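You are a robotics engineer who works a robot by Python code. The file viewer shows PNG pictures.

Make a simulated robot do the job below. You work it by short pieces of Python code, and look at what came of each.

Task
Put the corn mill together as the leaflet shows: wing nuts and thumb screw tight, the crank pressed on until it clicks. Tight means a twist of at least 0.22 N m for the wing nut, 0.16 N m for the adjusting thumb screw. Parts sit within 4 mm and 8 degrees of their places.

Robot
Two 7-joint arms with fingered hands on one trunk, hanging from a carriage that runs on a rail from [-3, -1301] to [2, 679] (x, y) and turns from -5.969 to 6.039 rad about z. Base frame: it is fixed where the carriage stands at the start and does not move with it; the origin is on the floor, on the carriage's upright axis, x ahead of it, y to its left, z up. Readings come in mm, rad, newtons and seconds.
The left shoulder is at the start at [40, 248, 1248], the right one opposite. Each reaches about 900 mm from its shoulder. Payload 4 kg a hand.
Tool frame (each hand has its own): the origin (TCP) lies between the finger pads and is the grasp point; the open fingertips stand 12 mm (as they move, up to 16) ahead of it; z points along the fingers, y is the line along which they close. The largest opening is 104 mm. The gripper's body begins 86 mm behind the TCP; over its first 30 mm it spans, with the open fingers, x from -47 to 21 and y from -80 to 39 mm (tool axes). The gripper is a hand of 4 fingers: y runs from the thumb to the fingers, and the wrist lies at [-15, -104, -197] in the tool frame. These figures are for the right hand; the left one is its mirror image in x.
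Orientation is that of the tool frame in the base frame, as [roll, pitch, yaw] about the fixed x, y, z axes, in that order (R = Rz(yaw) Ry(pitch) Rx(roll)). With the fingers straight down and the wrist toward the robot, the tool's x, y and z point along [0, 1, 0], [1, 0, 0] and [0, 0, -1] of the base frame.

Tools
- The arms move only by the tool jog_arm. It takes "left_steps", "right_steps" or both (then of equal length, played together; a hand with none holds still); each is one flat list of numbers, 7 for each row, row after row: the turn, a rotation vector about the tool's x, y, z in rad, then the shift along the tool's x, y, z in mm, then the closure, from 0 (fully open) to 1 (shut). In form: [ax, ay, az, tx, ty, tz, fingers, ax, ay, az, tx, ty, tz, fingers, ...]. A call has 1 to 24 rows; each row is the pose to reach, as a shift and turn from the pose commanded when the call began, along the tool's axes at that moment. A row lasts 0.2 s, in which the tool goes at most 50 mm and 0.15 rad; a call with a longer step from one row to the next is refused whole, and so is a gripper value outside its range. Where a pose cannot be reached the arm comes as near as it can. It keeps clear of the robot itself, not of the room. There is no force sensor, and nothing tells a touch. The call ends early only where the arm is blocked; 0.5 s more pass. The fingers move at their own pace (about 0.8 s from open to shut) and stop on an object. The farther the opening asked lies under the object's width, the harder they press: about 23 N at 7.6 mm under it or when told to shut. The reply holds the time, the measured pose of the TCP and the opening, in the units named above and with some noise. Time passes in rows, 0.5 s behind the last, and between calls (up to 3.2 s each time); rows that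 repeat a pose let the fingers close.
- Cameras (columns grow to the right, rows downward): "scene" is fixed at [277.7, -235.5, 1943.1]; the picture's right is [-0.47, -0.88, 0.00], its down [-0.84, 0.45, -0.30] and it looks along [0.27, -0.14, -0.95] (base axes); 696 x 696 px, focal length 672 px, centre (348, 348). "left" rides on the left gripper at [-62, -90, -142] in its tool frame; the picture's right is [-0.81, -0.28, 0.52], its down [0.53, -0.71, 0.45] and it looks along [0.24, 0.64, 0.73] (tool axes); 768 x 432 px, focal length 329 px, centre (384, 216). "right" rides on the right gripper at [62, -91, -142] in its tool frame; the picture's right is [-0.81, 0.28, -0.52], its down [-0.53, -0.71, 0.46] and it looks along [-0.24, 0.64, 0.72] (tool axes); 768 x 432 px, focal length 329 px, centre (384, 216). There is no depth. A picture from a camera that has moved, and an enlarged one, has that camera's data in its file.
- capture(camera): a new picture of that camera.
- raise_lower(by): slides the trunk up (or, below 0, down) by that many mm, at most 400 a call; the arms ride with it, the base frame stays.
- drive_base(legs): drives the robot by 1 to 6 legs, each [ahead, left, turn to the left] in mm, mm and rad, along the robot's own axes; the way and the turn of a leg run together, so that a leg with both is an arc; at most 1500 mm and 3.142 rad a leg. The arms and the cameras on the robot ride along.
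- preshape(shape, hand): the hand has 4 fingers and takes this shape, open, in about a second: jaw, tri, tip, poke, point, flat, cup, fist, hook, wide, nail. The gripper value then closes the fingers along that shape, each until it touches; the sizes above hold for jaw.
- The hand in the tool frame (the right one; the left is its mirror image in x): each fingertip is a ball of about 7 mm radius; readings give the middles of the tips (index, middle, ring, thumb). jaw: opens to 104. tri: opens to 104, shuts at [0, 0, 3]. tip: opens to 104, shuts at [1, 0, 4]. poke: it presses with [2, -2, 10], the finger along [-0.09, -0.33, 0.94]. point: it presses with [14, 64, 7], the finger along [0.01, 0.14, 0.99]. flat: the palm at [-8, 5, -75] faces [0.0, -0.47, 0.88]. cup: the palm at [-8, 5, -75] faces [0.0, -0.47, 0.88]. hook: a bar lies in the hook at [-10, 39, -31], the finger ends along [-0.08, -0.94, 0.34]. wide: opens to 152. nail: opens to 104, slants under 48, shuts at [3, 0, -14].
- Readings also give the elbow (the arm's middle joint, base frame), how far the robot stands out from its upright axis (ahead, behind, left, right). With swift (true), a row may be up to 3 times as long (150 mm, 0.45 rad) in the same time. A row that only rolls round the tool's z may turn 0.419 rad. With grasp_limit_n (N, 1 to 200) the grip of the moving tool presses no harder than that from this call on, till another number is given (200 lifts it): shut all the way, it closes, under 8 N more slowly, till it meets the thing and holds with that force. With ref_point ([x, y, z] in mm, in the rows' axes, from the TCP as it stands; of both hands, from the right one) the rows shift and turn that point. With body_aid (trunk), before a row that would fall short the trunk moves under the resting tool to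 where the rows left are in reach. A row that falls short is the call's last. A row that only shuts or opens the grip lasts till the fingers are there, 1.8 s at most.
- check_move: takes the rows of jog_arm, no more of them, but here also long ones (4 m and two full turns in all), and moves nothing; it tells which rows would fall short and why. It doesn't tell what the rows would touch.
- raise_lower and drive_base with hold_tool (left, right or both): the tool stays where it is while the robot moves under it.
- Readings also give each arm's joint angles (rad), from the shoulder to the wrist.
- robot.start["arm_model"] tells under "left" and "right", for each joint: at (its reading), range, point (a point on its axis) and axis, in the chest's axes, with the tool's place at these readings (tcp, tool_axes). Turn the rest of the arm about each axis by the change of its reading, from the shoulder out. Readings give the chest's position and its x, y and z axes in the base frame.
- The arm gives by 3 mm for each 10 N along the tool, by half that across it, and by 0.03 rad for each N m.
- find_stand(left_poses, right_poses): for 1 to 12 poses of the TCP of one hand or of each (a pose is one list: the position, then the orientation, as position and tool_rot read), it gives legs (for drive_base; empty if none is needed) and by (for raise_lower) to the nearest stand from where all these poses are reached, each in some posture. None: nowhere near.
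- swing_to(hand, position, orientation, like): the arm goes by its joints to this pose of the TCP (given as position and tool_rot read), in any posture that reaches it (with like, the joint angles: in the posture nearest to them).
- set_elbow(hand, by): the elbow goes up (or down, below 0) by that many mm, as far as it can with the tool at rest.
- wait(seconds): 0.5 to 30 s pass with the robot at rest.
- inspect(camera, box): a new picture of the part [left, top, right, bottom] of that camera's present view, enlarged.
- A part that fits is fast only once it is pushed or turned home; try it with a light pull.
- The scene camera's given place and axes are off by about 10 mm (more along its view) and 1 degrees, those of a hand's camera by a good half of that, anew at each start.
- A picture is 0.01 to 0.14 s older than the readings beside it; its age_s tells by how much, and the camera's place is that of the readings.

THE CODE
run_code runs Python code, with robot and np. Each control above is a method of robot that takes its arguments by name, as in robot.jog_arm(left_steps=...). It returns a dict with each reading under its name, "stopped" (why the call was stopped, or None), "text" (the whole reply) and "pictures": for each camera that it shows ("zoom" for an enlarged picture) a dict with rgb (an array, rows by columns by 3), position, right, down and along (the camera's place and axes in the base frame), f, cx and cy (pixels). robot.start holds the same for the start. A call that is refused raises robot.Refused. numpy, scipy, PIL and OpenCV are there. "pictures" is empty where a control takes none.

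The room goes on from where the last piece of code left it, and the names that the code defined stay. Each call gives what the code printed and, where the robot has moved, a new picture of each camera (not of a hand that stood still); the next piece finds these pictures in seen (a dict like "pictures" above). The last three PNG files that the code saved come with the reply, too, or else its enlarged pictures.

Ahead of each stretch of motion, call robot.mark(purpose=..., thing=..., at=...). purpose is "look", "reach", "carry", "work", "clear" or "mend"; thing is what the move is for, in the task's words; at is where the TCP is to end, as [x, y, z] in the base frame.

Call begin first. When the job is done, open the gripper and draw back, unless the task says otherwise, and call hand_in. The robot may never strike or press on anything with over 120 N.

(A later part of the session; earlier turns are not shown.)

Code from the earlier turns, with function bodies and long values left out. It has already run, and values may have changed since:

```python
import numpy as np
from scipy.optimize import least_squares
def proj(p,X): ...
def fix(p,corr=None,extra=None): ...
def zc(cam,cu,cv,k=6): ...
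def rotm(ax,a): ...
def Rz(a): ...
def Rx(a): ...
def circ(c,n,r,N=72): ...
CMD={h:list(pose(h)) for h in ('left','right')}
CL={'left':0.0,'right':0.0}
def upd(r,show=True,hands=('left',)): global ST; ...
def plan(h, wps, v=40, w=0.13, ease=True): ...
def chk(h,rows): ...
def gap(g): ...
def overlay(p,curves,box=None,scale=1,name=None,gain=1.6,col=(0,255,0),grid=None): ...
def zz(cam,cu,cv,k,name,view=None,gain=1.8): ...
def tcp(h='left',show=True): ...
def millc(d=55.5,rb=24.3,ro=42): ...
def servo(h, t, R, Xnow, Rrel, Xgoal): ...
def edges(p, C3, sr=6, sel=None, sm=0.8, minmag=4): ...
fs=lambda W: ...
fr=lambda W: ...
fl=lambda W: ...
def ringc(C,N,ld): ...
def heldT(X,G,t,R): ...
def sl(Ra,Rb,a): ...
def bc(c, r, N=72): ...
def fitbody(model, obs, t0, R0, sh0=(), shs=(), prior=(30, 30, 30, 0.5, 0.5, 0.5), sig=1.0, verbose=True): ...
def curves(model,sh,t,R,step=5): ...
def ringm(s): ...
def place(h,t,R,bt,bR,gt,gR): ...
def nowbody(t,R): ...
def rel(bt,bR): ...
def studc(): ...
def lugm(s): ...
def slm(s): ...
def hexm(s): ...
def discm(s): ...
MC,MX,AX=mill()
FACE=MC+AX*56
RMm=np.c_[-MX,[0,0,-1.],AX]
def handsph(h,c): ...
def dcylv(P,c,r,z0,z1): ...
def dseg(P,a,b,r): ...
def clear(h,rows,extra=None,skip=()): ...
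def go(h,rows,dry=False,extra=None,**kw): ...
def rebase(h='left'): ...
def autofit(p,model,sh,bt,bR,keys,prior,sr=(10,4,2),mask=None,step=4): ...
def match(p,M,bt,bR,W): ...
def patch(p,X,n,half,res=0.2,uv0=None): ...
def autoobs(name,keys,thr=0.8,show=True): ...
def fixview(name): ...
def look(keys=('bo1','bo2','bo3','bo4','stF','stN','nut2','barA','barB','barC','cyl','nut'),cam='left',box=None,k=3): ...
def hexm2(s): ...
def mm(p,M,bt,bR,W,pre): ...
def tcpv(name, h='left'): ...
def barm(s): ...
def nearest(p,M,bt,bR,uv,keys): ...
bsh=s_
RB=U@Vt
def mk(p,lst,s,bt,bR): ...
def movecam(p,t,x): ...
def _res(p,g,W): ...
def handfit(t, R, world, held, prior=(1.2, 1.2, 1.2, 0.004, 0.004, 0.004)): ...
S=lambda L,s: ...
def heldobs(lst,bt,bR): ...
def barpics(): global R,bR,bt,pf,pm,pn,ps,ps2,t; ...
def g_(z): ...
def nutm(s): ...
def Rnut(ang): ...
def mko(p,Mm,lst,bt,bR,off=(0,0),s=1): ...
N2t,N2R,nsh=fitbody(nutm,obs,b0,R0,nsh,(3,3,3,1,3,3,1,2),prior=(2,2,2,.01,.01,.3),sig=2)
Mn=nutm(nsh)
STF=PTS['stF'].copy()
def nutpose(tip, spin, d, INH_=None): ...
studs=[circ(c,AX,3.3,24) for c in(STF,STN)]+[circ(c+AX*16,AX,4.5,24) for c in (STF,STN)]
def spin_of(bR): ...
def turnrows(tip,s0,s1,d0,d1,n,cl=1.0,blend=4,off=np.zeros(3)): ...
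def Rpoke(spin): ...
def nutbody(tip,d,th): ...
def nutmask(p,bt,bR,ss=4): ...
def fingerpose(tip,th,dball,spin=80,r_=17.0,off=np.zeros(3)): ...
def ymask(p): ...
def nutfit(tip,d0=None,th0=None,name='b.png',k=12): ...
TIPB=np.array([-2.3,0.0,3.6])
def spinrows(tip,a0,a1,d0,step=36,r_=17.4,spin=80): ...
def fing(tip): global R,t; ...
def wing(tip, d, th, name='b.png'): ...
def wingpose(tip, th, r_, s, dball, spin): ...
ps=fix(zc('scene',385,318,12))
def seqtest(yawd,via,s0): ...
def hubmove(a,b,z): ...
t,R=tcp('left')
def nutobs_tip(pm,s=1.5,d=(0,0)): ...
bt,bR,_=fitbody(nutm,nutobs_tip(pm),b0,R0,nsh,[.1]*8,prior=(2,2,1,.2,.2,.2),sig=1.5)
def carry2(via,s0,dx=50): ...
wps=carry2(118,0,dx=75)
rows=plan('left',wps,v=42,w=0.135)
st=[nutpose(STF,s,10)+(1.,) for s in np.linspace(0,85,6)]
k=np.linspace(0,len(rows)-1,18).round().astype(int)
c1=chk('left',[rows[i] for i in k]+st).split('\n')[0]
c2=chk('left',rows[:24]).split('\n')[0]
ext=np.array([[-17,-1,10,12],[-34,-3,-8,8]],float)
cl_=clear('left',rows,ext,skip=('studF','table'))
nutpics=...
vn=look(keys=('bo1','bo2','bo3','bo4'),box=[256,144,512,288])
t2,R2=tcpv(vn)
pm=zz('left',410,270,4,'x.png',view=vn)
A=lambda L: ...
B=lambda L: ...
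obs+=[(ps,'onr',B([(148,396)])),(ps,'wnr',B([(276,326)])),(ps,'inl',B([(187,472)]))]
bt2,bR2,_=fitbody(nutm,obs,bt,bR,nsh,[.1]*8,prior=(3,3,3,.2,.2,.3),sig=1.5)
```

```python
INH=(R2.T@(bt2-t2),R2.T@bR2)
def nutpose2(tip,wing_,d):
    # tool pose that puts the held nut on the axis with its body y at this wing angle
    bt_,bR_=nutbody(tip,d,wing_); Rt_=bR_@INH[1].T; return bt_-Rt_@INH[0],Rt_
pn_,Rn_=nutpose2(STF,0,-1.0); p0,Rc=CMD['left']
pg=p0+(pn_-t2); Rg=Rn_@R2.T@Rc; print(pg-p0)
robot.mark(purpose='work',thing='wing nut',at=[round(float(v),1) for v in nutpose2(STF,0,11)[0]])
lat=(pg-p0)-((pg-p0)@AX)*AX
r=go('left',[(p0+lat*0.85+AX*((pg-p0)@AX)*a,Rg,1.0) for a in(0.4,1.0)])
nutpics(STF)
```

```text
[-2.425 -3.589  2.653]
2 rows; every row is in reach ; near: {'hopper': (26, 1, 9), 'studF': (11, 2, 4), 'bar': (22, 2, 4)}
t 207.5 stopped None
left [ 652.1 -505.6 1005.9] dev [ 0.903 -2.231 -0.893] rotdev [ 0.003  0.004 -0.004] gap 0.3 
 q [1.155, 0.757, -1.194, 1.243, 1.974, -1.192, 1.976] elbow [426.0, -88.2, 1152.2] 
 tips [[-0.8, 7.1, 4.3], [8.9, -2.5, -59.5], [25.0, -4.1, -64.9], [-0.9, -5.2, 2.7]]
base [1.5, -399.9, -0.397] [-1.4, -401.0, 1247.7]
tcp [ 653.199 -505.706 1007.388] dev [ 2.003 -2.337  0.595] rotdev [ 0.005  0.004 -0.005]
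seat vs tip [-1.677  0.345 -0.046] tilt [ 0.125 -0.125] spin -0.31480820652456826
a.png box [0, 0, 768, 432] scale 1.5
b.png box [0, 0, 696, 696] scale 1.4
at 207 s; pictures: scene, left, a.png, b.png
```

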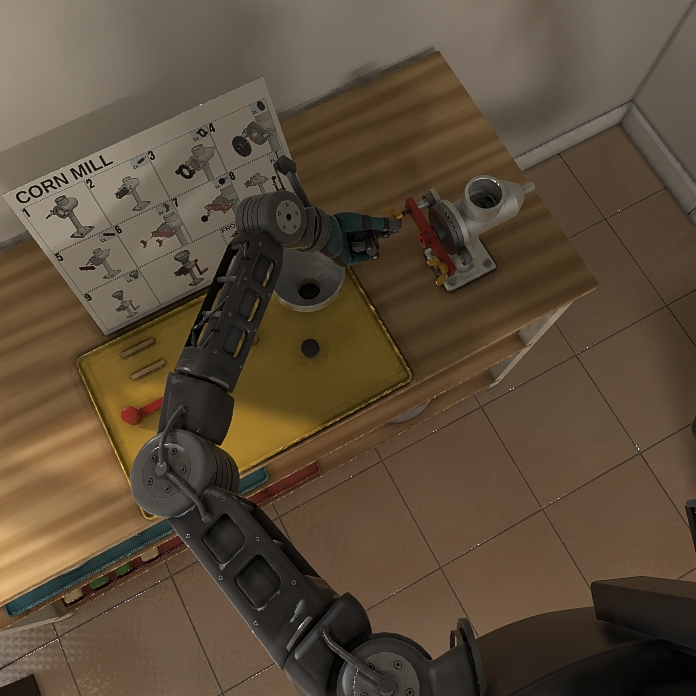

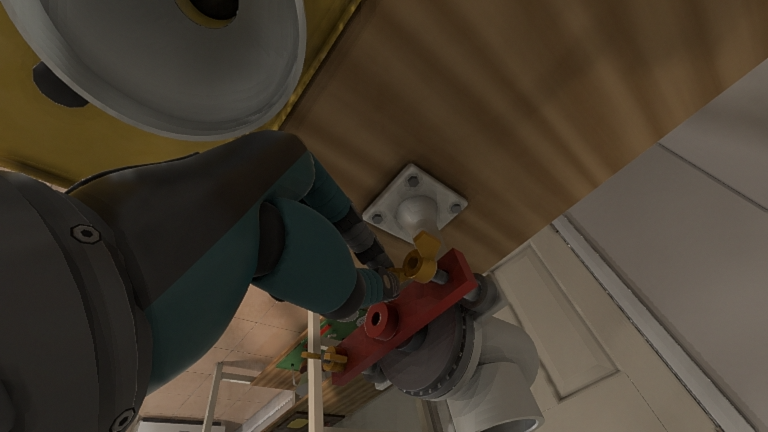

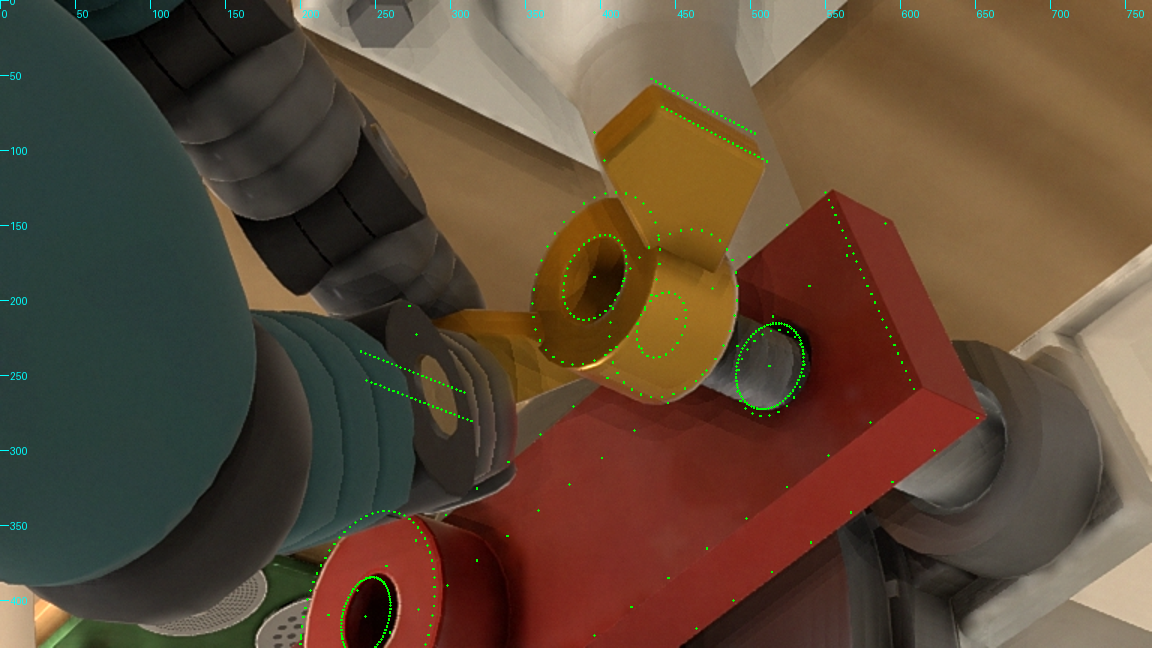

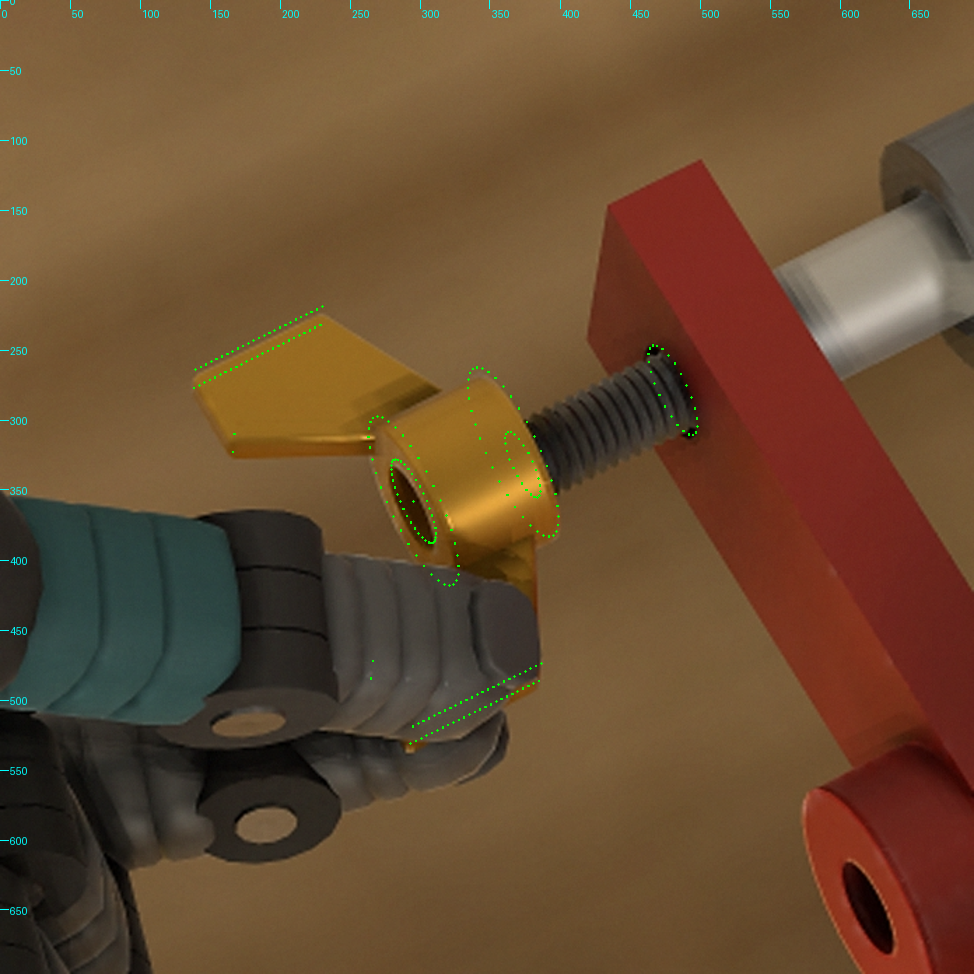

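```python
p0,Rc=CMD['left']
r=go('left',[(p0-MX*0.9+[0,0,0.3]+AX*d,Rc,1.0) for d in(0.6,2.2,4.5,7)])
nutpics(STF)
```

```text
4 rows; every row is in reach ; near: {'hopper': (27, 1, 9), 'studF': (5, 4, 4), 'bar': (15, 4, 4)}
t 208.7 stopped None
left [ 649.8 -511.9 1007.3] dev [-0.476 -1.533  0.207] rotdev [ 0.003  0.004 -0.004] gap 0.3 
 q [1.159, 0.749, -1.194, 1.246, 1.967, -1.185, 1.99] elbow [428.7, -92.9, 1154.5] 
 tips [[-0.8, 7.1, 4.3], [8.9, -2.5, -59.5], [25.0, -4.1, -64.9], [-0.9, -5.2, 2.7]]
base [1.5, -399.9, -0.397] [-1.4, -400.8, 1247.7]
tcp [ 650.847 -511.781 1007.334] dev [ 0.571 -1.414  0.241] rotdev [ 0.005  0.005 -0.003]
seat vs tip [0.596 0.405 5.99 ] tilt [-0.036 -0.128] spin -0.33862172589579026
a.png box [0, 0, 768, 432] scale 1.5
b.png box [0, 0, 696, 696] scale 1.4
at 209 s; pictures: scene, left, a.png, b.png
```

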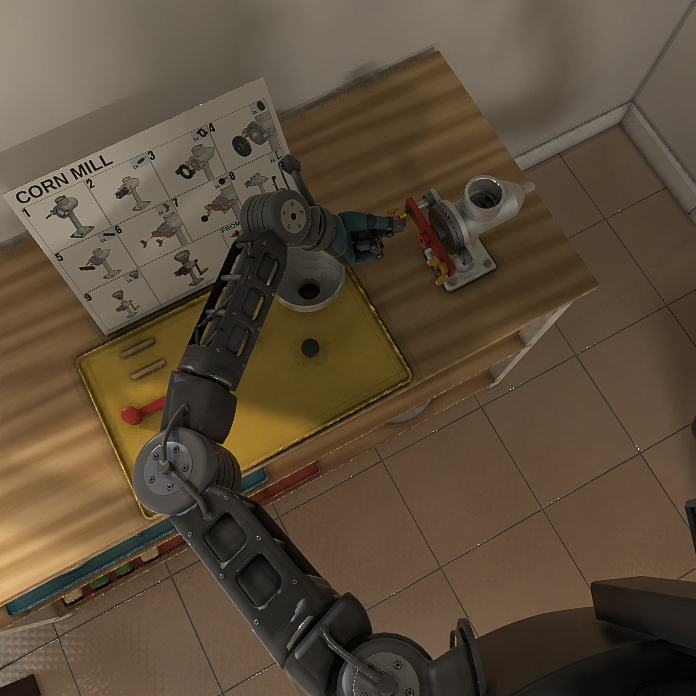

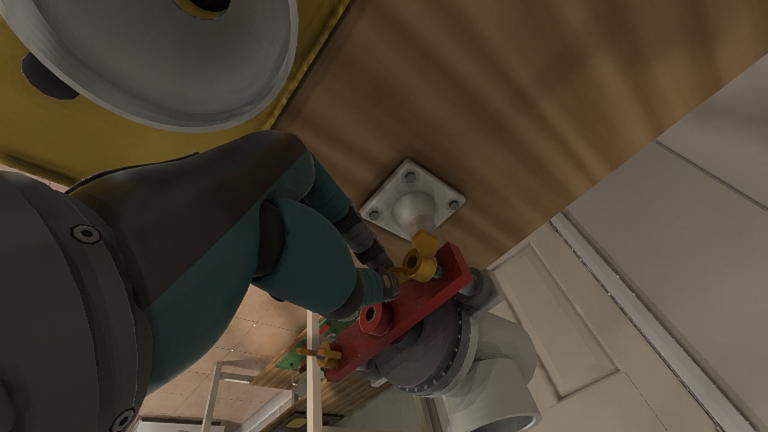

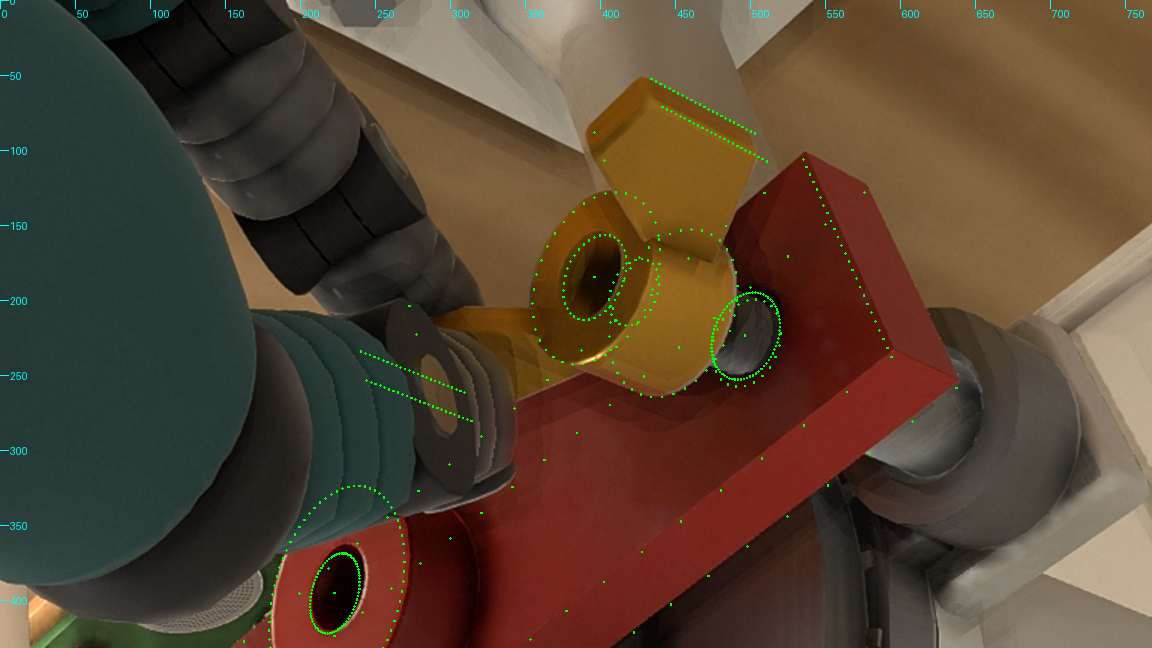

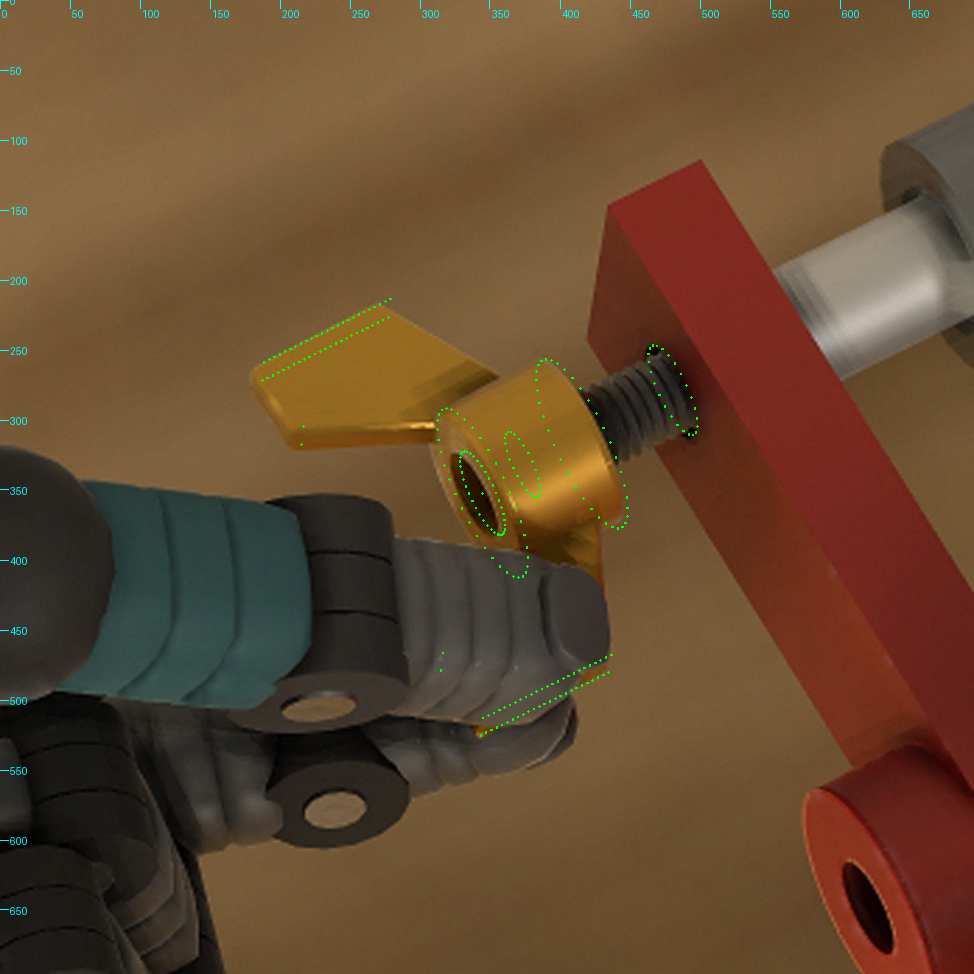

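```python
p0,Rc=CMD['left']; p0=p0+MX*0.4
def about(tip,p0,Rc,deg,d):
    Rr_=rotm(AX,np.radians(deg)); return tip+Rr_@(p0-tip)+AX*d,Rr_@Rc
rows=[about(STF,p0,Rc,a,d)+(1.,) for a,d in((0,2.5),(0,5),(3,6.8),(10,7.5),(18,7.8),(26,8),(34,8),(42,8),(50,8),(58,8),(66,8),(72,7.8),(75,7.5))]
r=go('left',rows)
nutpics(STF)
d,th,ps=nutfit(STF,11.2,75,name='c.png')
```

```text
13 rows; every row is in reach ; near: {'hopper': (23, 9, 10), 'studF': (0, 4, 4), 'bar': (7, 7, 0)}
t 211.8 stopped None
left [ 661.7 -517.4  989.6] dev [0.329 0.499 0.715] rotdev [ 0.001 -0.001  0.001] gap 0.3 
 q [0.838, 0.915, -1.148, 1.763, 0.283, -0.442, 2.498] elbow [383.8, -29.9, 1105.5] 
 tips [[-0.8, 7.1, 4.3], [8.9, -2.5, -59.5], [25.0, -4.1, -64.9], [-0.9, -5.2, 2.7]]
base [1.5, -399.9, -0.397] [-0.8, -399.4, 1243.1]
tcp [ 661.478 -517.317  989.499] dev [0.107 0.582 0.614] rotdev [ 0.002  0.    -0.   ]
seat vs tip [-0.369  0.236 11.502] tilt [ 0.358 -0.151] spin 74.90798179213189
a.png box [0, 0, 768, 432] scale 1.5
b.png box [0, 0, 696, 696] scale 1.4
nut depth 11.11 angle 77.2 score 0.65
c.png box [120, 120, 576, 576] scale 2
at 212 s; pictures: scene, left, a.png, b.png, c.png
```

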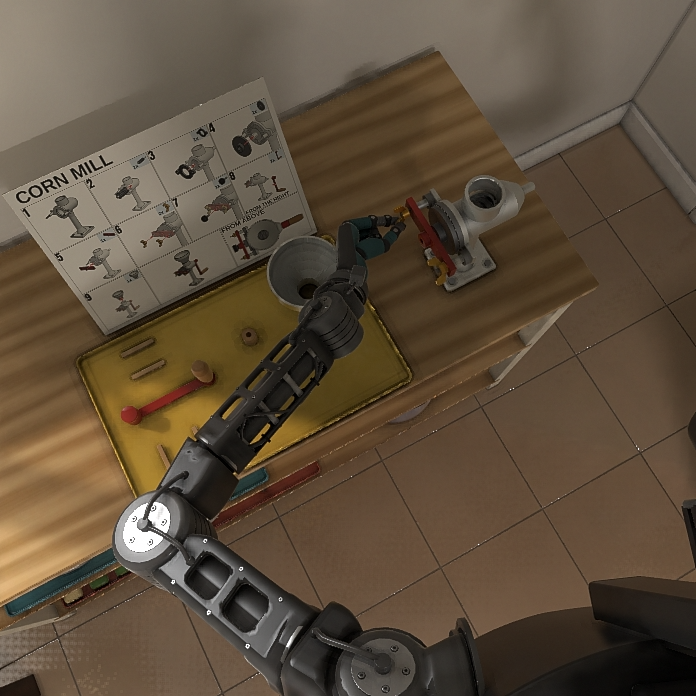

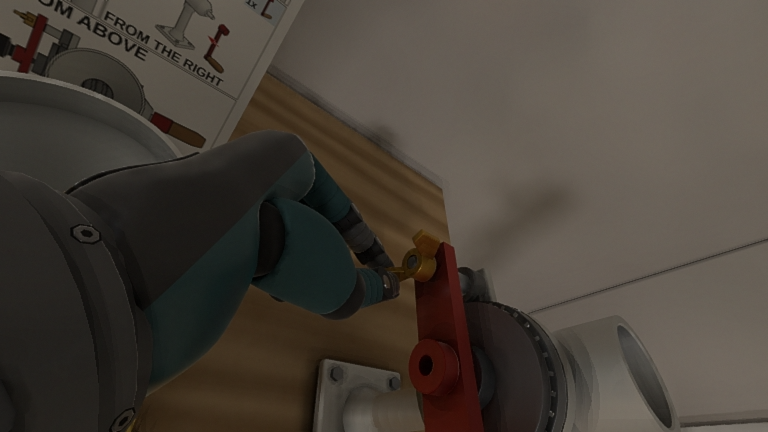

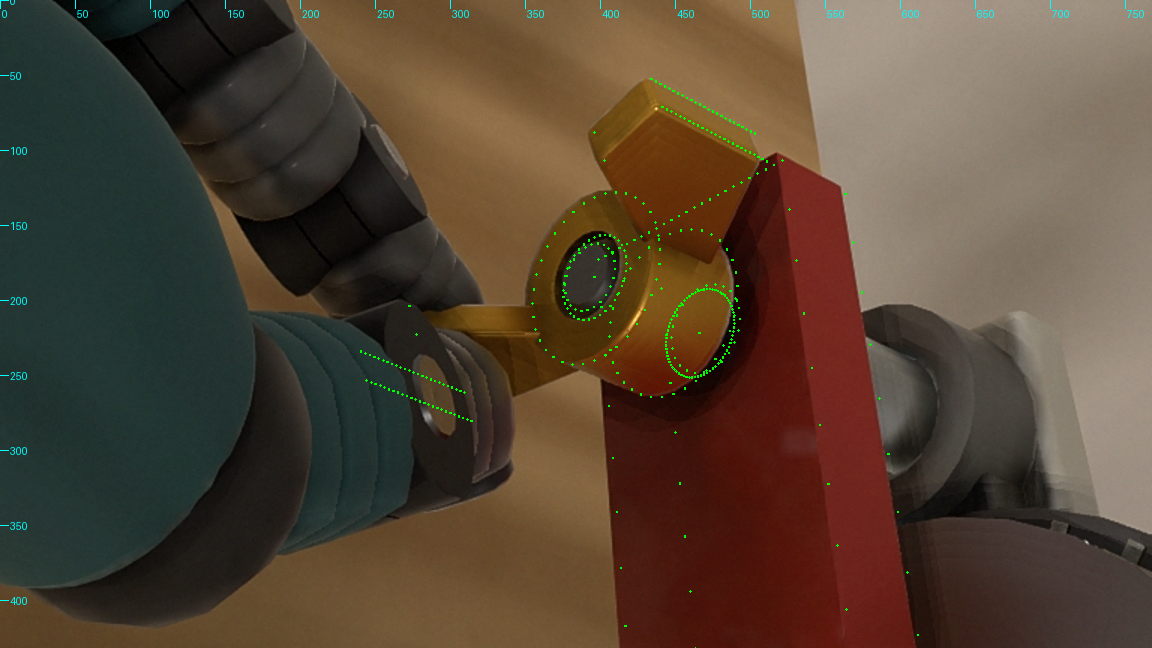

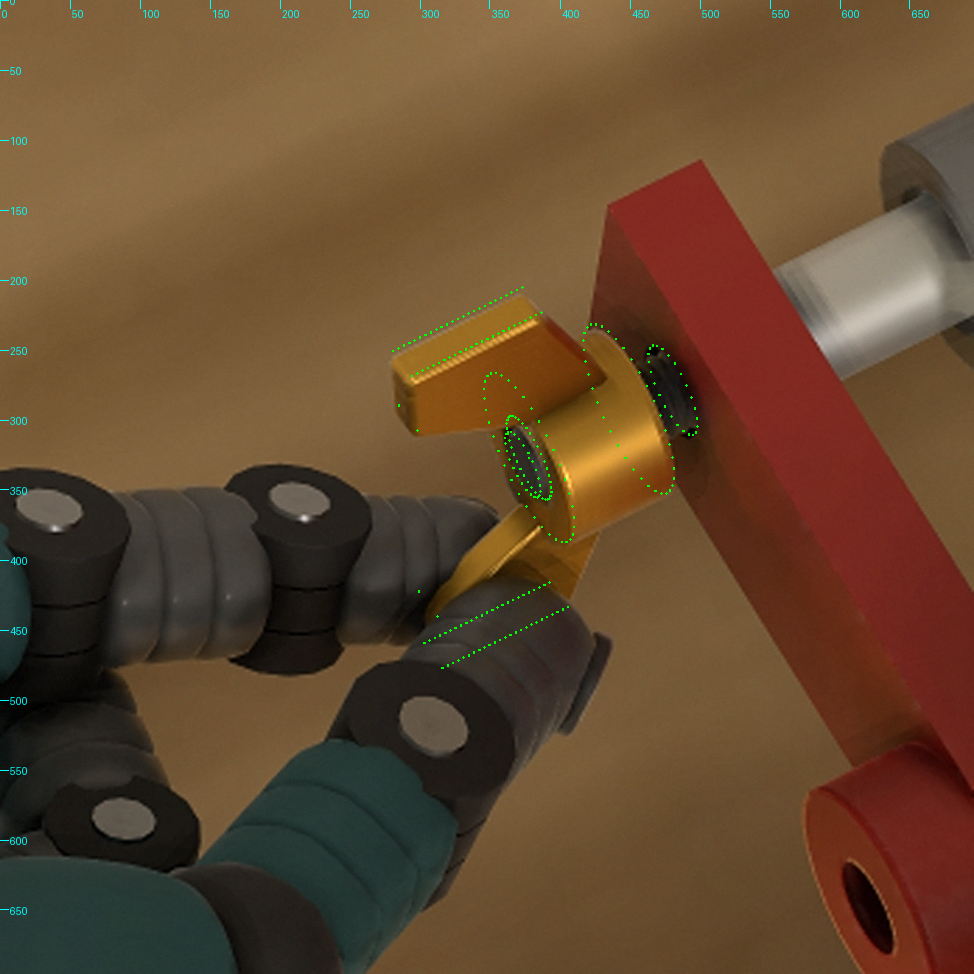

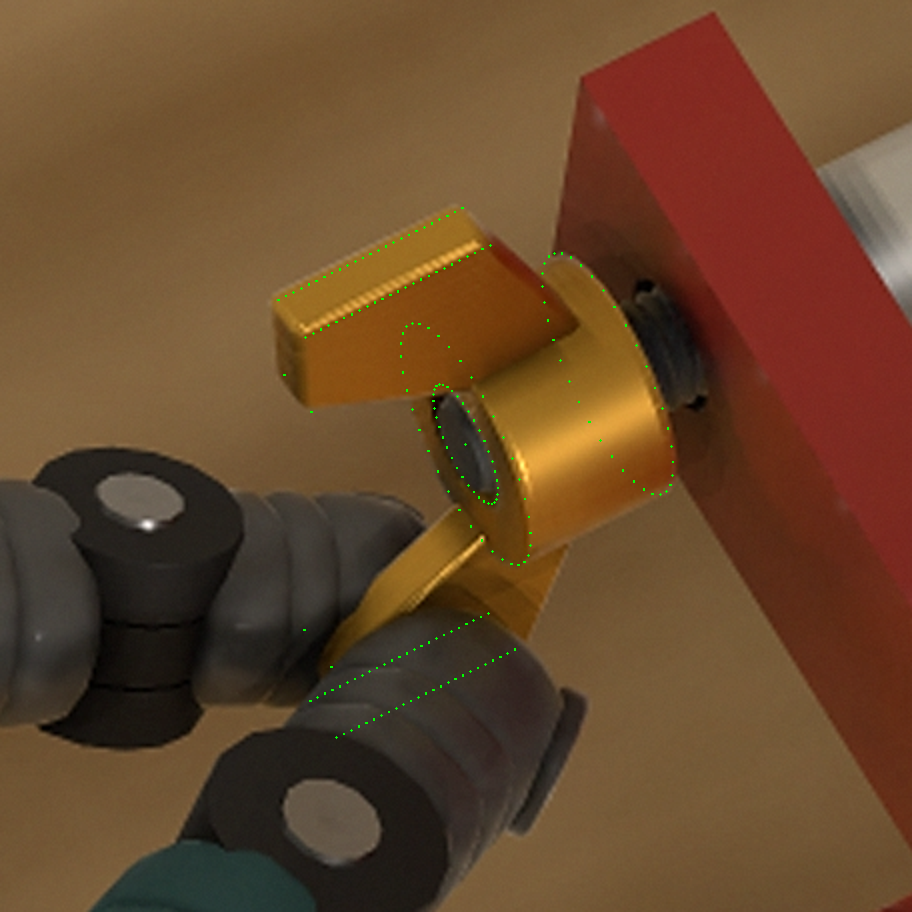

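```python
p0,Rc=CMD['left']
r=go('left',[(p0-AX*d,Rc,1.0) for d in(2,4)])
t,R=tcp('left')
d,th,ps=nutfit(STF,11.1,77,name='c.png')
```

```text
2 rows; every row is in reach ; near: {'hopper': (26, 2, 10), 'studF': (1, 1, 4), 'bar': (11, 1, 4)}
t 212.4 stopped None
left [ 661.7 -517.1  989.5] dev [ 0.317 -3.201  0.615] rotdev [-0.    -0.004 -0.001] gap 0.3 
 q [0.834, 0.918, -1.147, 1.765, 0.283, -0.436, 2.498] elbow [382.5, -28.3, 1106.0] 
 tips [[-0.8, 7.1, 4.3], [8.9, -2.5, -59.5], [25.0, -4.1, -64.9], [-0.9, -5.2, 2.7]]
base [1.5, -400.0, -0.397] [-1.1, -401.4, 1242.8]
tcp [ 661.768 -517.441  989.99 ] dev [ 0.385 -3.542  1.105] rotdev [-0.001 -0.003 -0.002]
nut depth 11.11 angle 77.2 score 0.65
c.png box [120, 120, 576, 576] scale 2
at 212 s; pictures: scene, c.png
```

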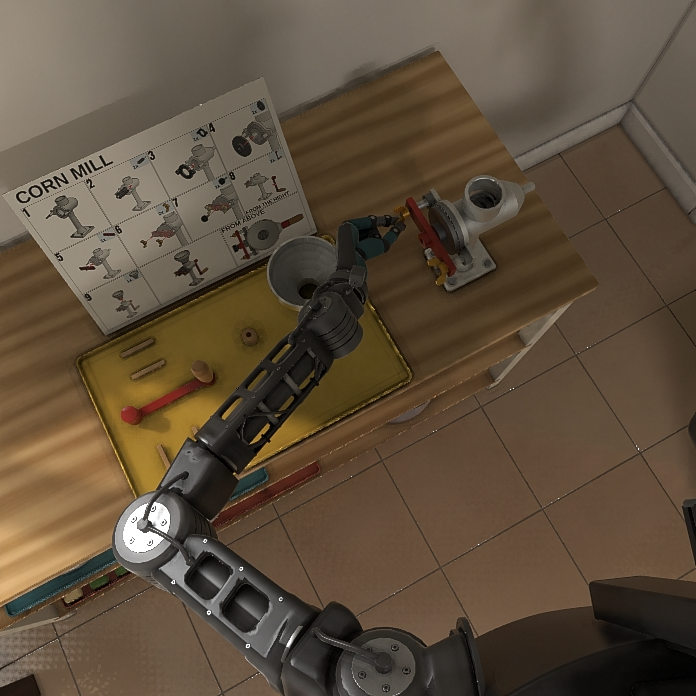

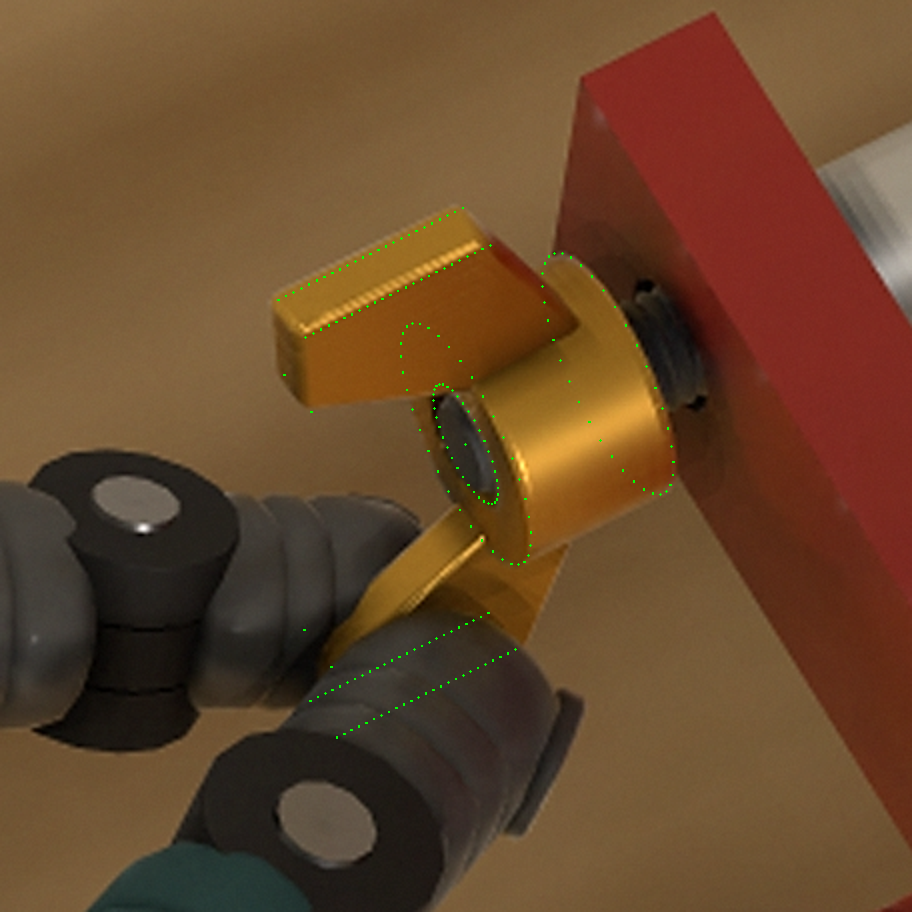

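```python
TILT=[10.]
def Rfin(spin): return Rx(np.radians(TILT[0]))@RMm@Rz(np.radians(spin))
def fingerpose(tip,th,dball,spin=80,r_=17.0):
    Rt_=Rfin(spin); c=tip+RMm@np.array([r_*np.cos(np.radians(th)),r_*np.sin(np.radians(th)),dball]); return c-Rt_@TIPB,Rt_
def wingpose(tip,th,r_,s,dball,spin):
    a=np.radians(th); Rt_=Rfin(spin); c=tip+RMm@np.array([r_*np.cos(a)-s*np.sin(a),r_*np.sin(a)+s*np.cos(a),dball]); return c-Rt_@TIPB,Rt_
print(clear('left',[fingerpose(STF,a,2,80)+(0.95,) for a in range(0,360,30)],skip=('studF','bar','table')))
pa,Ra=fingerpose(STF,15,-30,80)
robot.mark(purpose='clear',thing='wing nut',at=[round(float(v),1) for v in pa])
rows=[(p0-AX*2,Rc,gap(16)),(p0-AX*3,Rc,gap(16)),(p0-AX*14,Rc,gap(16)),(p0-AX*26,Rc,gap(16)),((p0-AX*26+pa)/2-AX*2,sl(Rc,Ra,.5),gap(16)),(pa,Ra,gap(16))]
r=go('left',rows)
r=robot.preshape(shape='poke',hand='left'); upd(r); CL['left']=0
d,th,ps=nutfit(STF,11.1,77,name='c.png')
```

```text
{'hopper': (27, 4, 11)}
6 rows; every row is in reach ; near: {'hopper': (24, 4, 10), 'studF': (7, 1, 4), 'bar': (11, 1, 0)}
t 214.1 stopped None
left [ 650.8 -494.7  997.9] dev [-0.326 -0.667 -1.067] rotdev [-0.003  0.    -0.005] gap 17.9 
 q [0.688, 0.969, -1.026, 1.759, 0.141, -0.192, 2.569] elbow [361.1, -8.7, 1094.4] 
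 tips [[-0.1, 14.8, 4.2], [8.0, -4.3, -47.3], [25.2, -7.2, -55.0], [-1.2, -15.9, 3.3]]
base [1.5, -399.9, -0.397] [-0.5, -400.3, 1243.2]
t 215.7 stopped None
left [ 650.9 -494.7  998. ] dev [-0.226 -0.667 -0.967] rotdev [-0.003  0.    -0.005] gap 0.0 
 q [0.688, 0.969, -1.025, 1.759, 0.141, -0.192, 2.569] elbow [361.1, -8.7, 1094.4] 
 tips [[-2.1, 2.8, 3.7], [10.4, -3.8, -42.5], [24.7, -7.6, -49.6], [-11.3, -0.5, -39.3]]
base [1.5, -399.9, -0.397] [-0.6, -400.3, 1243.2]
nut depth 11.14 angle 75.8 score 0.78
c.png box [120, 120, 576, 576] scale 2
at 216 s; pictures: scene, left, c.png
```

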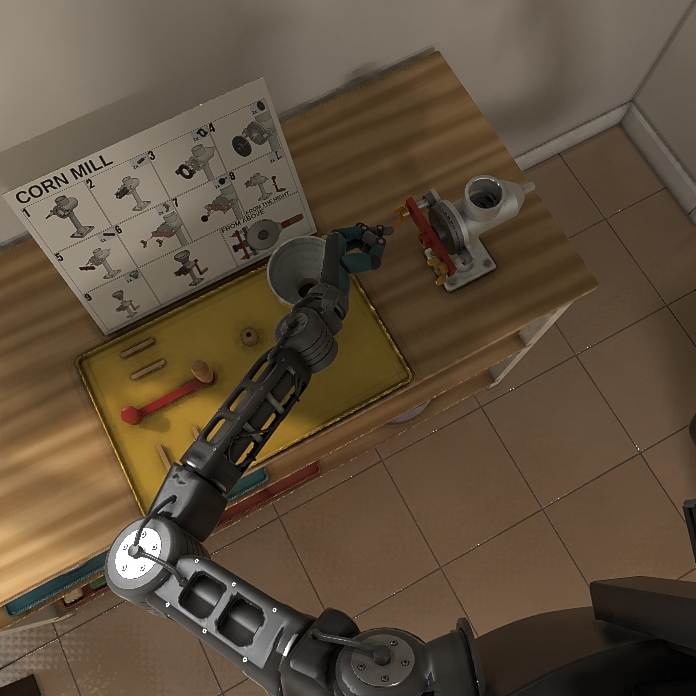

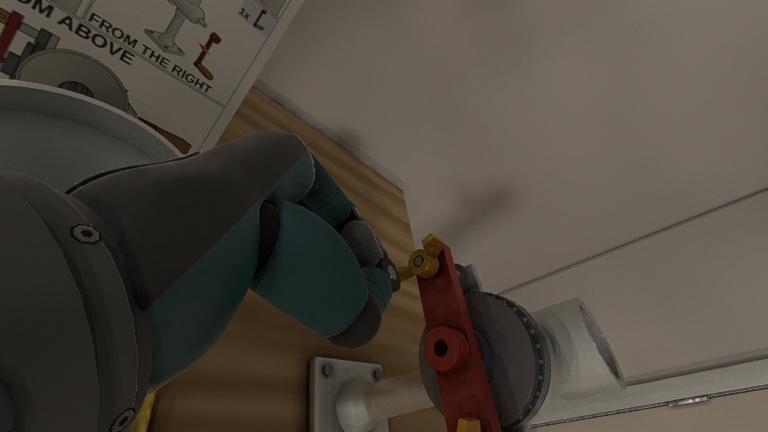

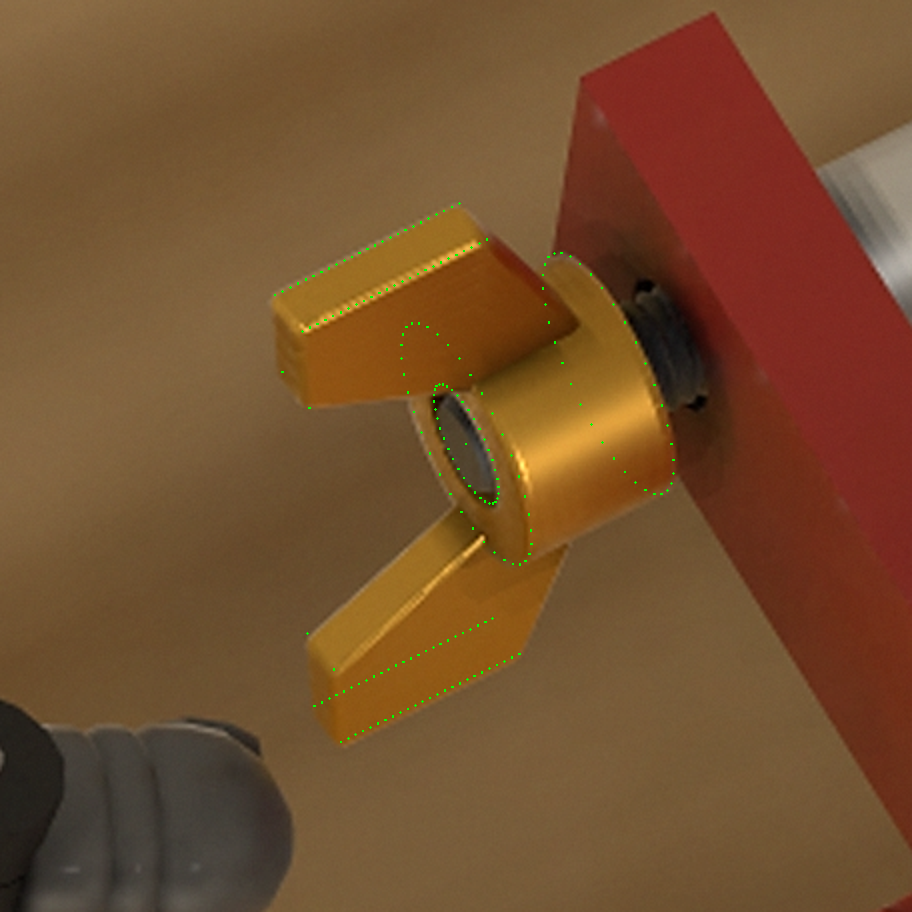

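```python
robot.mark(purpose='work',thing='wing nut',at=[round(float(v),1) for v in fingerpose(STF,1350,2)[0]])
rows=[fingerpose(STF,15,db)+(0.,) for db in(-16,-6)]+spinrows(STF,15,1350,11.0)
r=go('left',rows,grasp_limit_n=200)
fing(STF); d,th,ps=nutfit(STF,15.66,120)
```

```text
40 rows; every row is in reach ; near: {'hopper': (24, 4, 10), 'studF': (30, 37, 0), 'studN': (17, 33, 1), 'bar': (-1, 33, 0), 'nutN': (4, 12, 0)}
t 224.9 stopped None
left [ 667.  -526.8 1022.4] dev [-0.454 -1.083  1.633] rotdev [ 0.003 -0.003  0.001] gap 0.0 
 q [0.841, 0.908, -1.126, 1.709, 0.225, -0.246, 2.538] elbow [380.9, -35.1, 1107.3] 
 tips [[-1.0, 7.2, 5.1], [9.3, -4.1, -46.4], [25.1, -6.6, -55.0], [-6.3, -3.9, -40.4]]
base [1.5, -400.0, -0.397] [0.0, -401.3, 1244.4]
tcp [ 667.047 -527.521 1022.658] dev [-0.407 -1.804  1.891] rotdev [ 0.002 -0.003 -0.001]
finger r 17.8 th -111.3 d 4.5 tip in tool [-1.   7.2  5.1]
nut depth 17.14 angle 130.8 score 0.44
b.png box [120, 120, 576, 576] scale 2
at 225 s; pictures: scene, left, b.png
```

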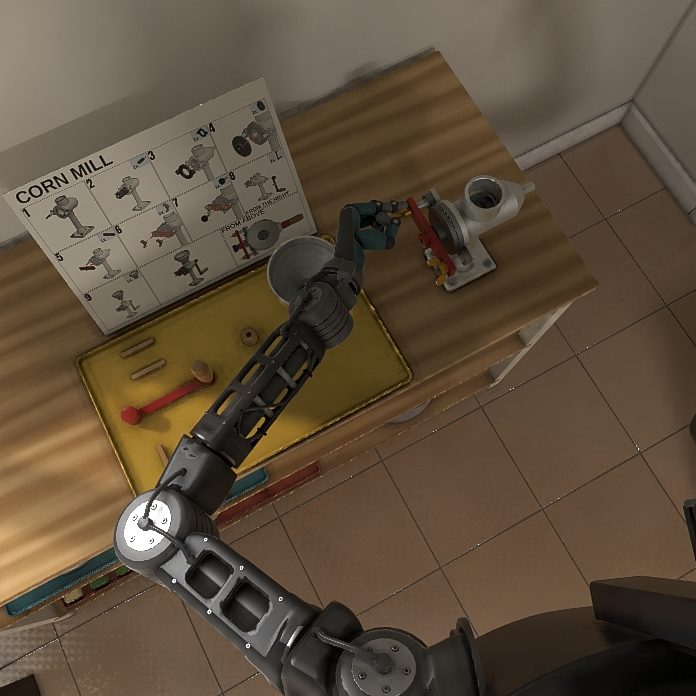

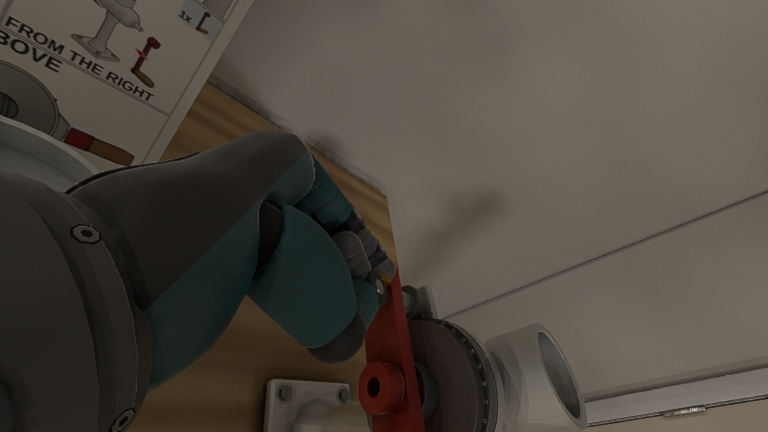

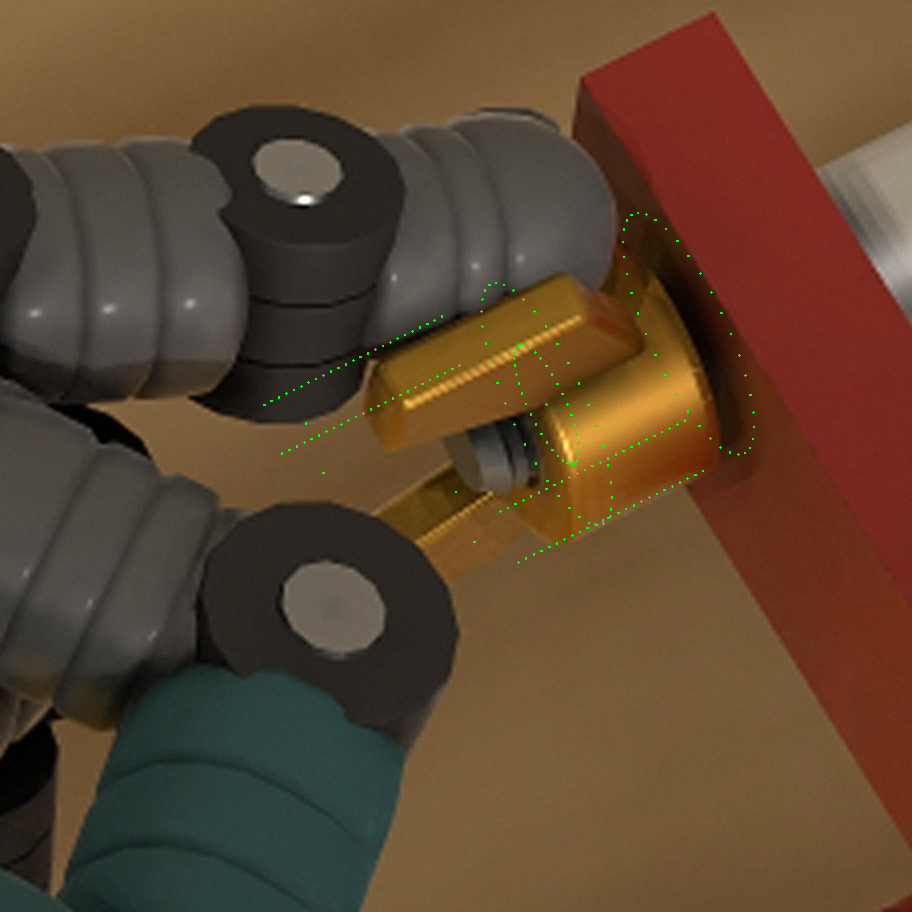

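```python
d,th,ps=nutfit(STF,14.3,95)
B=lambda L:S([(u+240,v+240) for u,v in L],2)
obs=[(ps,'onl',B([(374,365)])),(ps,'onr',B([(404,406)])),(ps,'wnl',B([(567,273)])),(ps,'wnr',B([(586,315)])),(ps,'inr',B([(393,451)])),(ps,'bot',B([(660,285),(690,340),(712,400),(719,445)])),(ps,'top',B([(555,410),(575,460),(583,510)]))]
def f(x):
    bt,bR=nutbody(STF,*x); out=[]
    for p_,k,W in obs: g=Mn[k]; out+=_res(p_,(g@bR.T+bt),W)
    return np.array(out)
for th0 in (95,275):
    s=least_squares(f,[14.3,th0],loss='soft_l1'); print(s.x,s.cost)
    if th0==95: best=s
overlay(ps,curves(nutm,nsh,*nutbody(STF,*best.x)),[120,120,576,576],2,'c.png')
```

```text
nut depth 14.27 angle 97.6 score 0.56
b.png box [120, 120, 576, 576] scale 2
[14.485 97.372] 18.864891154813762
[ 15.066 313.556] 472.31001264496035
c.png box [120, 120, 576, 576] scale 2
at 225 s; pictures: b.png, c.png
```

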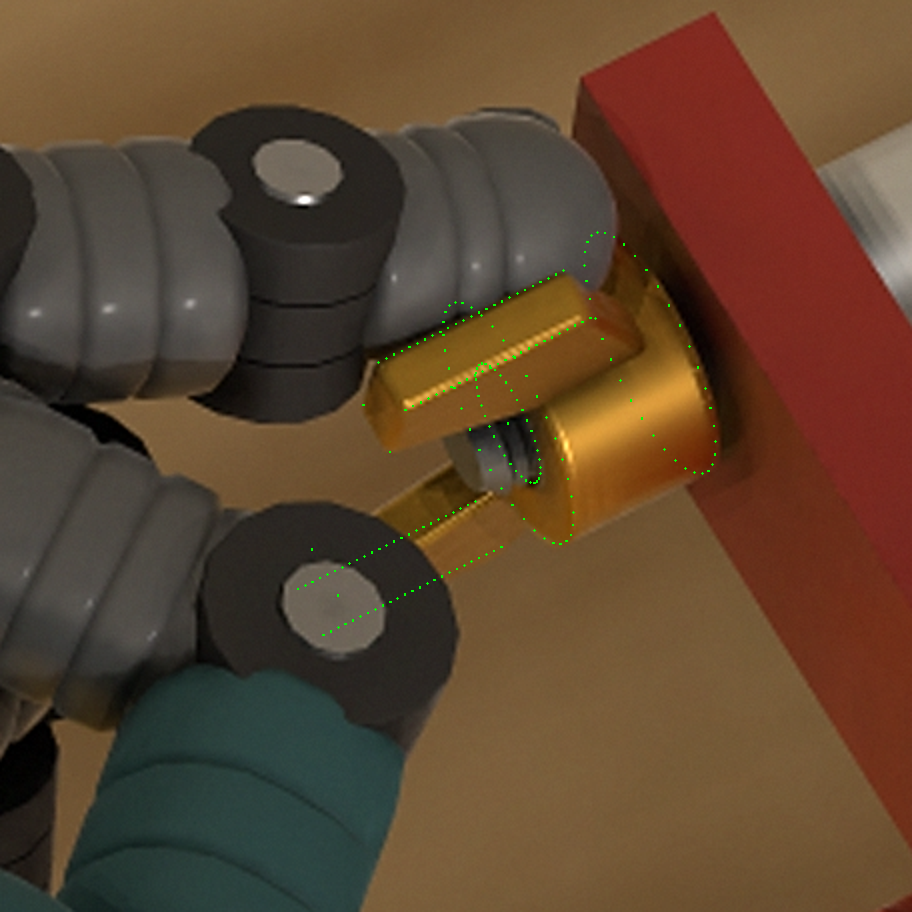

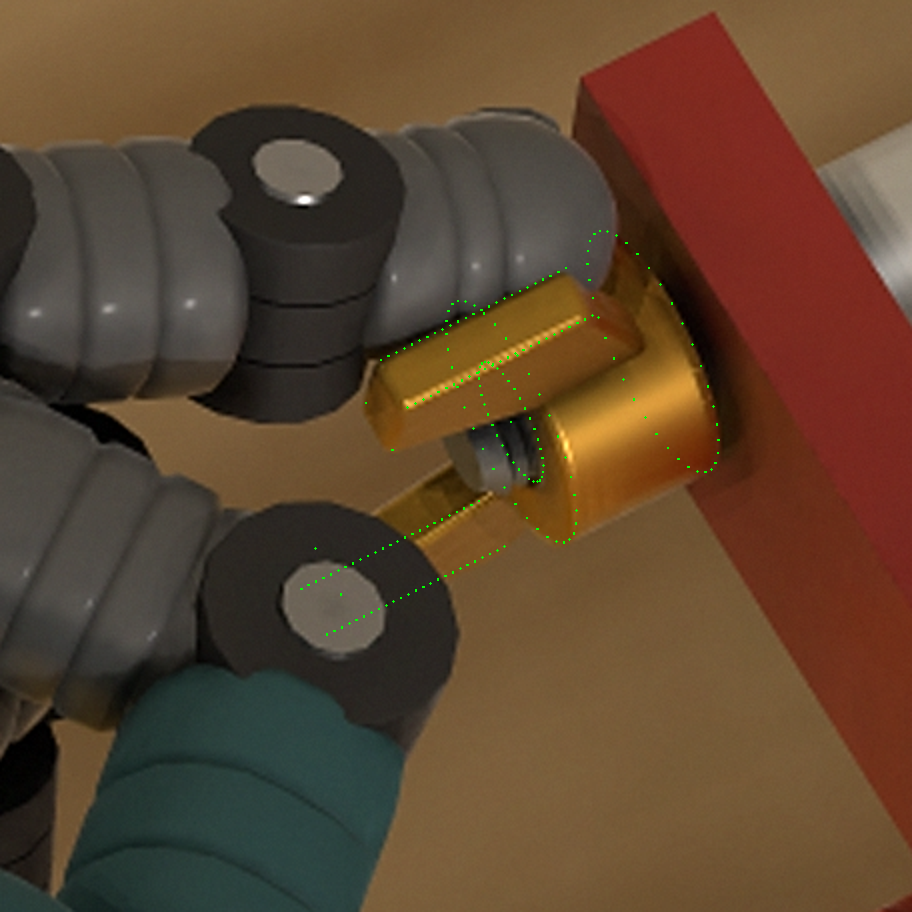

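```python
TILT[0]=7.
rows=spinrows(STF,-90,305,15.5,step=30,r_=16.2)
rows[0]=(rows[0][0],sl(CMD['left'][1],rows[0][1],.5),0.)
r=go('left',rows)
fing(STF); d,th=wing(STF,14.35+1.25*(360+40)/360,97.5+40)
```

```text
14 rows; every row is in reach ; near: {'hopper': (22, 6, 11), 'studF': (31, 3, 4), 'studN': (17, 4, 1), 'bar': (-1, 9, 0), 'nutN': (5, 4, 0)}
t 228.5 stopped None
left [ 661.6 -528.7 1019.8] dev [ 3.441 -1.685  3.367] rotdev [ 0.001 -0.001  0.002] gap 0.0 
 q [0.747, 0.883, -1.037, 1.712, 0.133, -0.218, 2.597] elbow [373.7, -31.5, 1088.8] 
 tips [[-1.0, 6.0, 5.7], [9.3, -4.1, -46.4], [25.1, -6.6, -55.0], [-6.3, -3.9, -40.4]]
base [1.5, -399.9, -0.397] [0.4, -401.4, 1242.9]
tcp [ 660.559 -528.59  1020.01 ] dev [ 2.4   -1.575  3.577] rotdev [-0.     0.     0.004]
finger r 14.3 th -85.3 d 6.2 tip in tool [-1.   6.   5.7]
wing 140.5 depth 15.75
b.png box [120, 120, 576, 576] scale 2
at 229 s; pictures: scene, left, b.png
```

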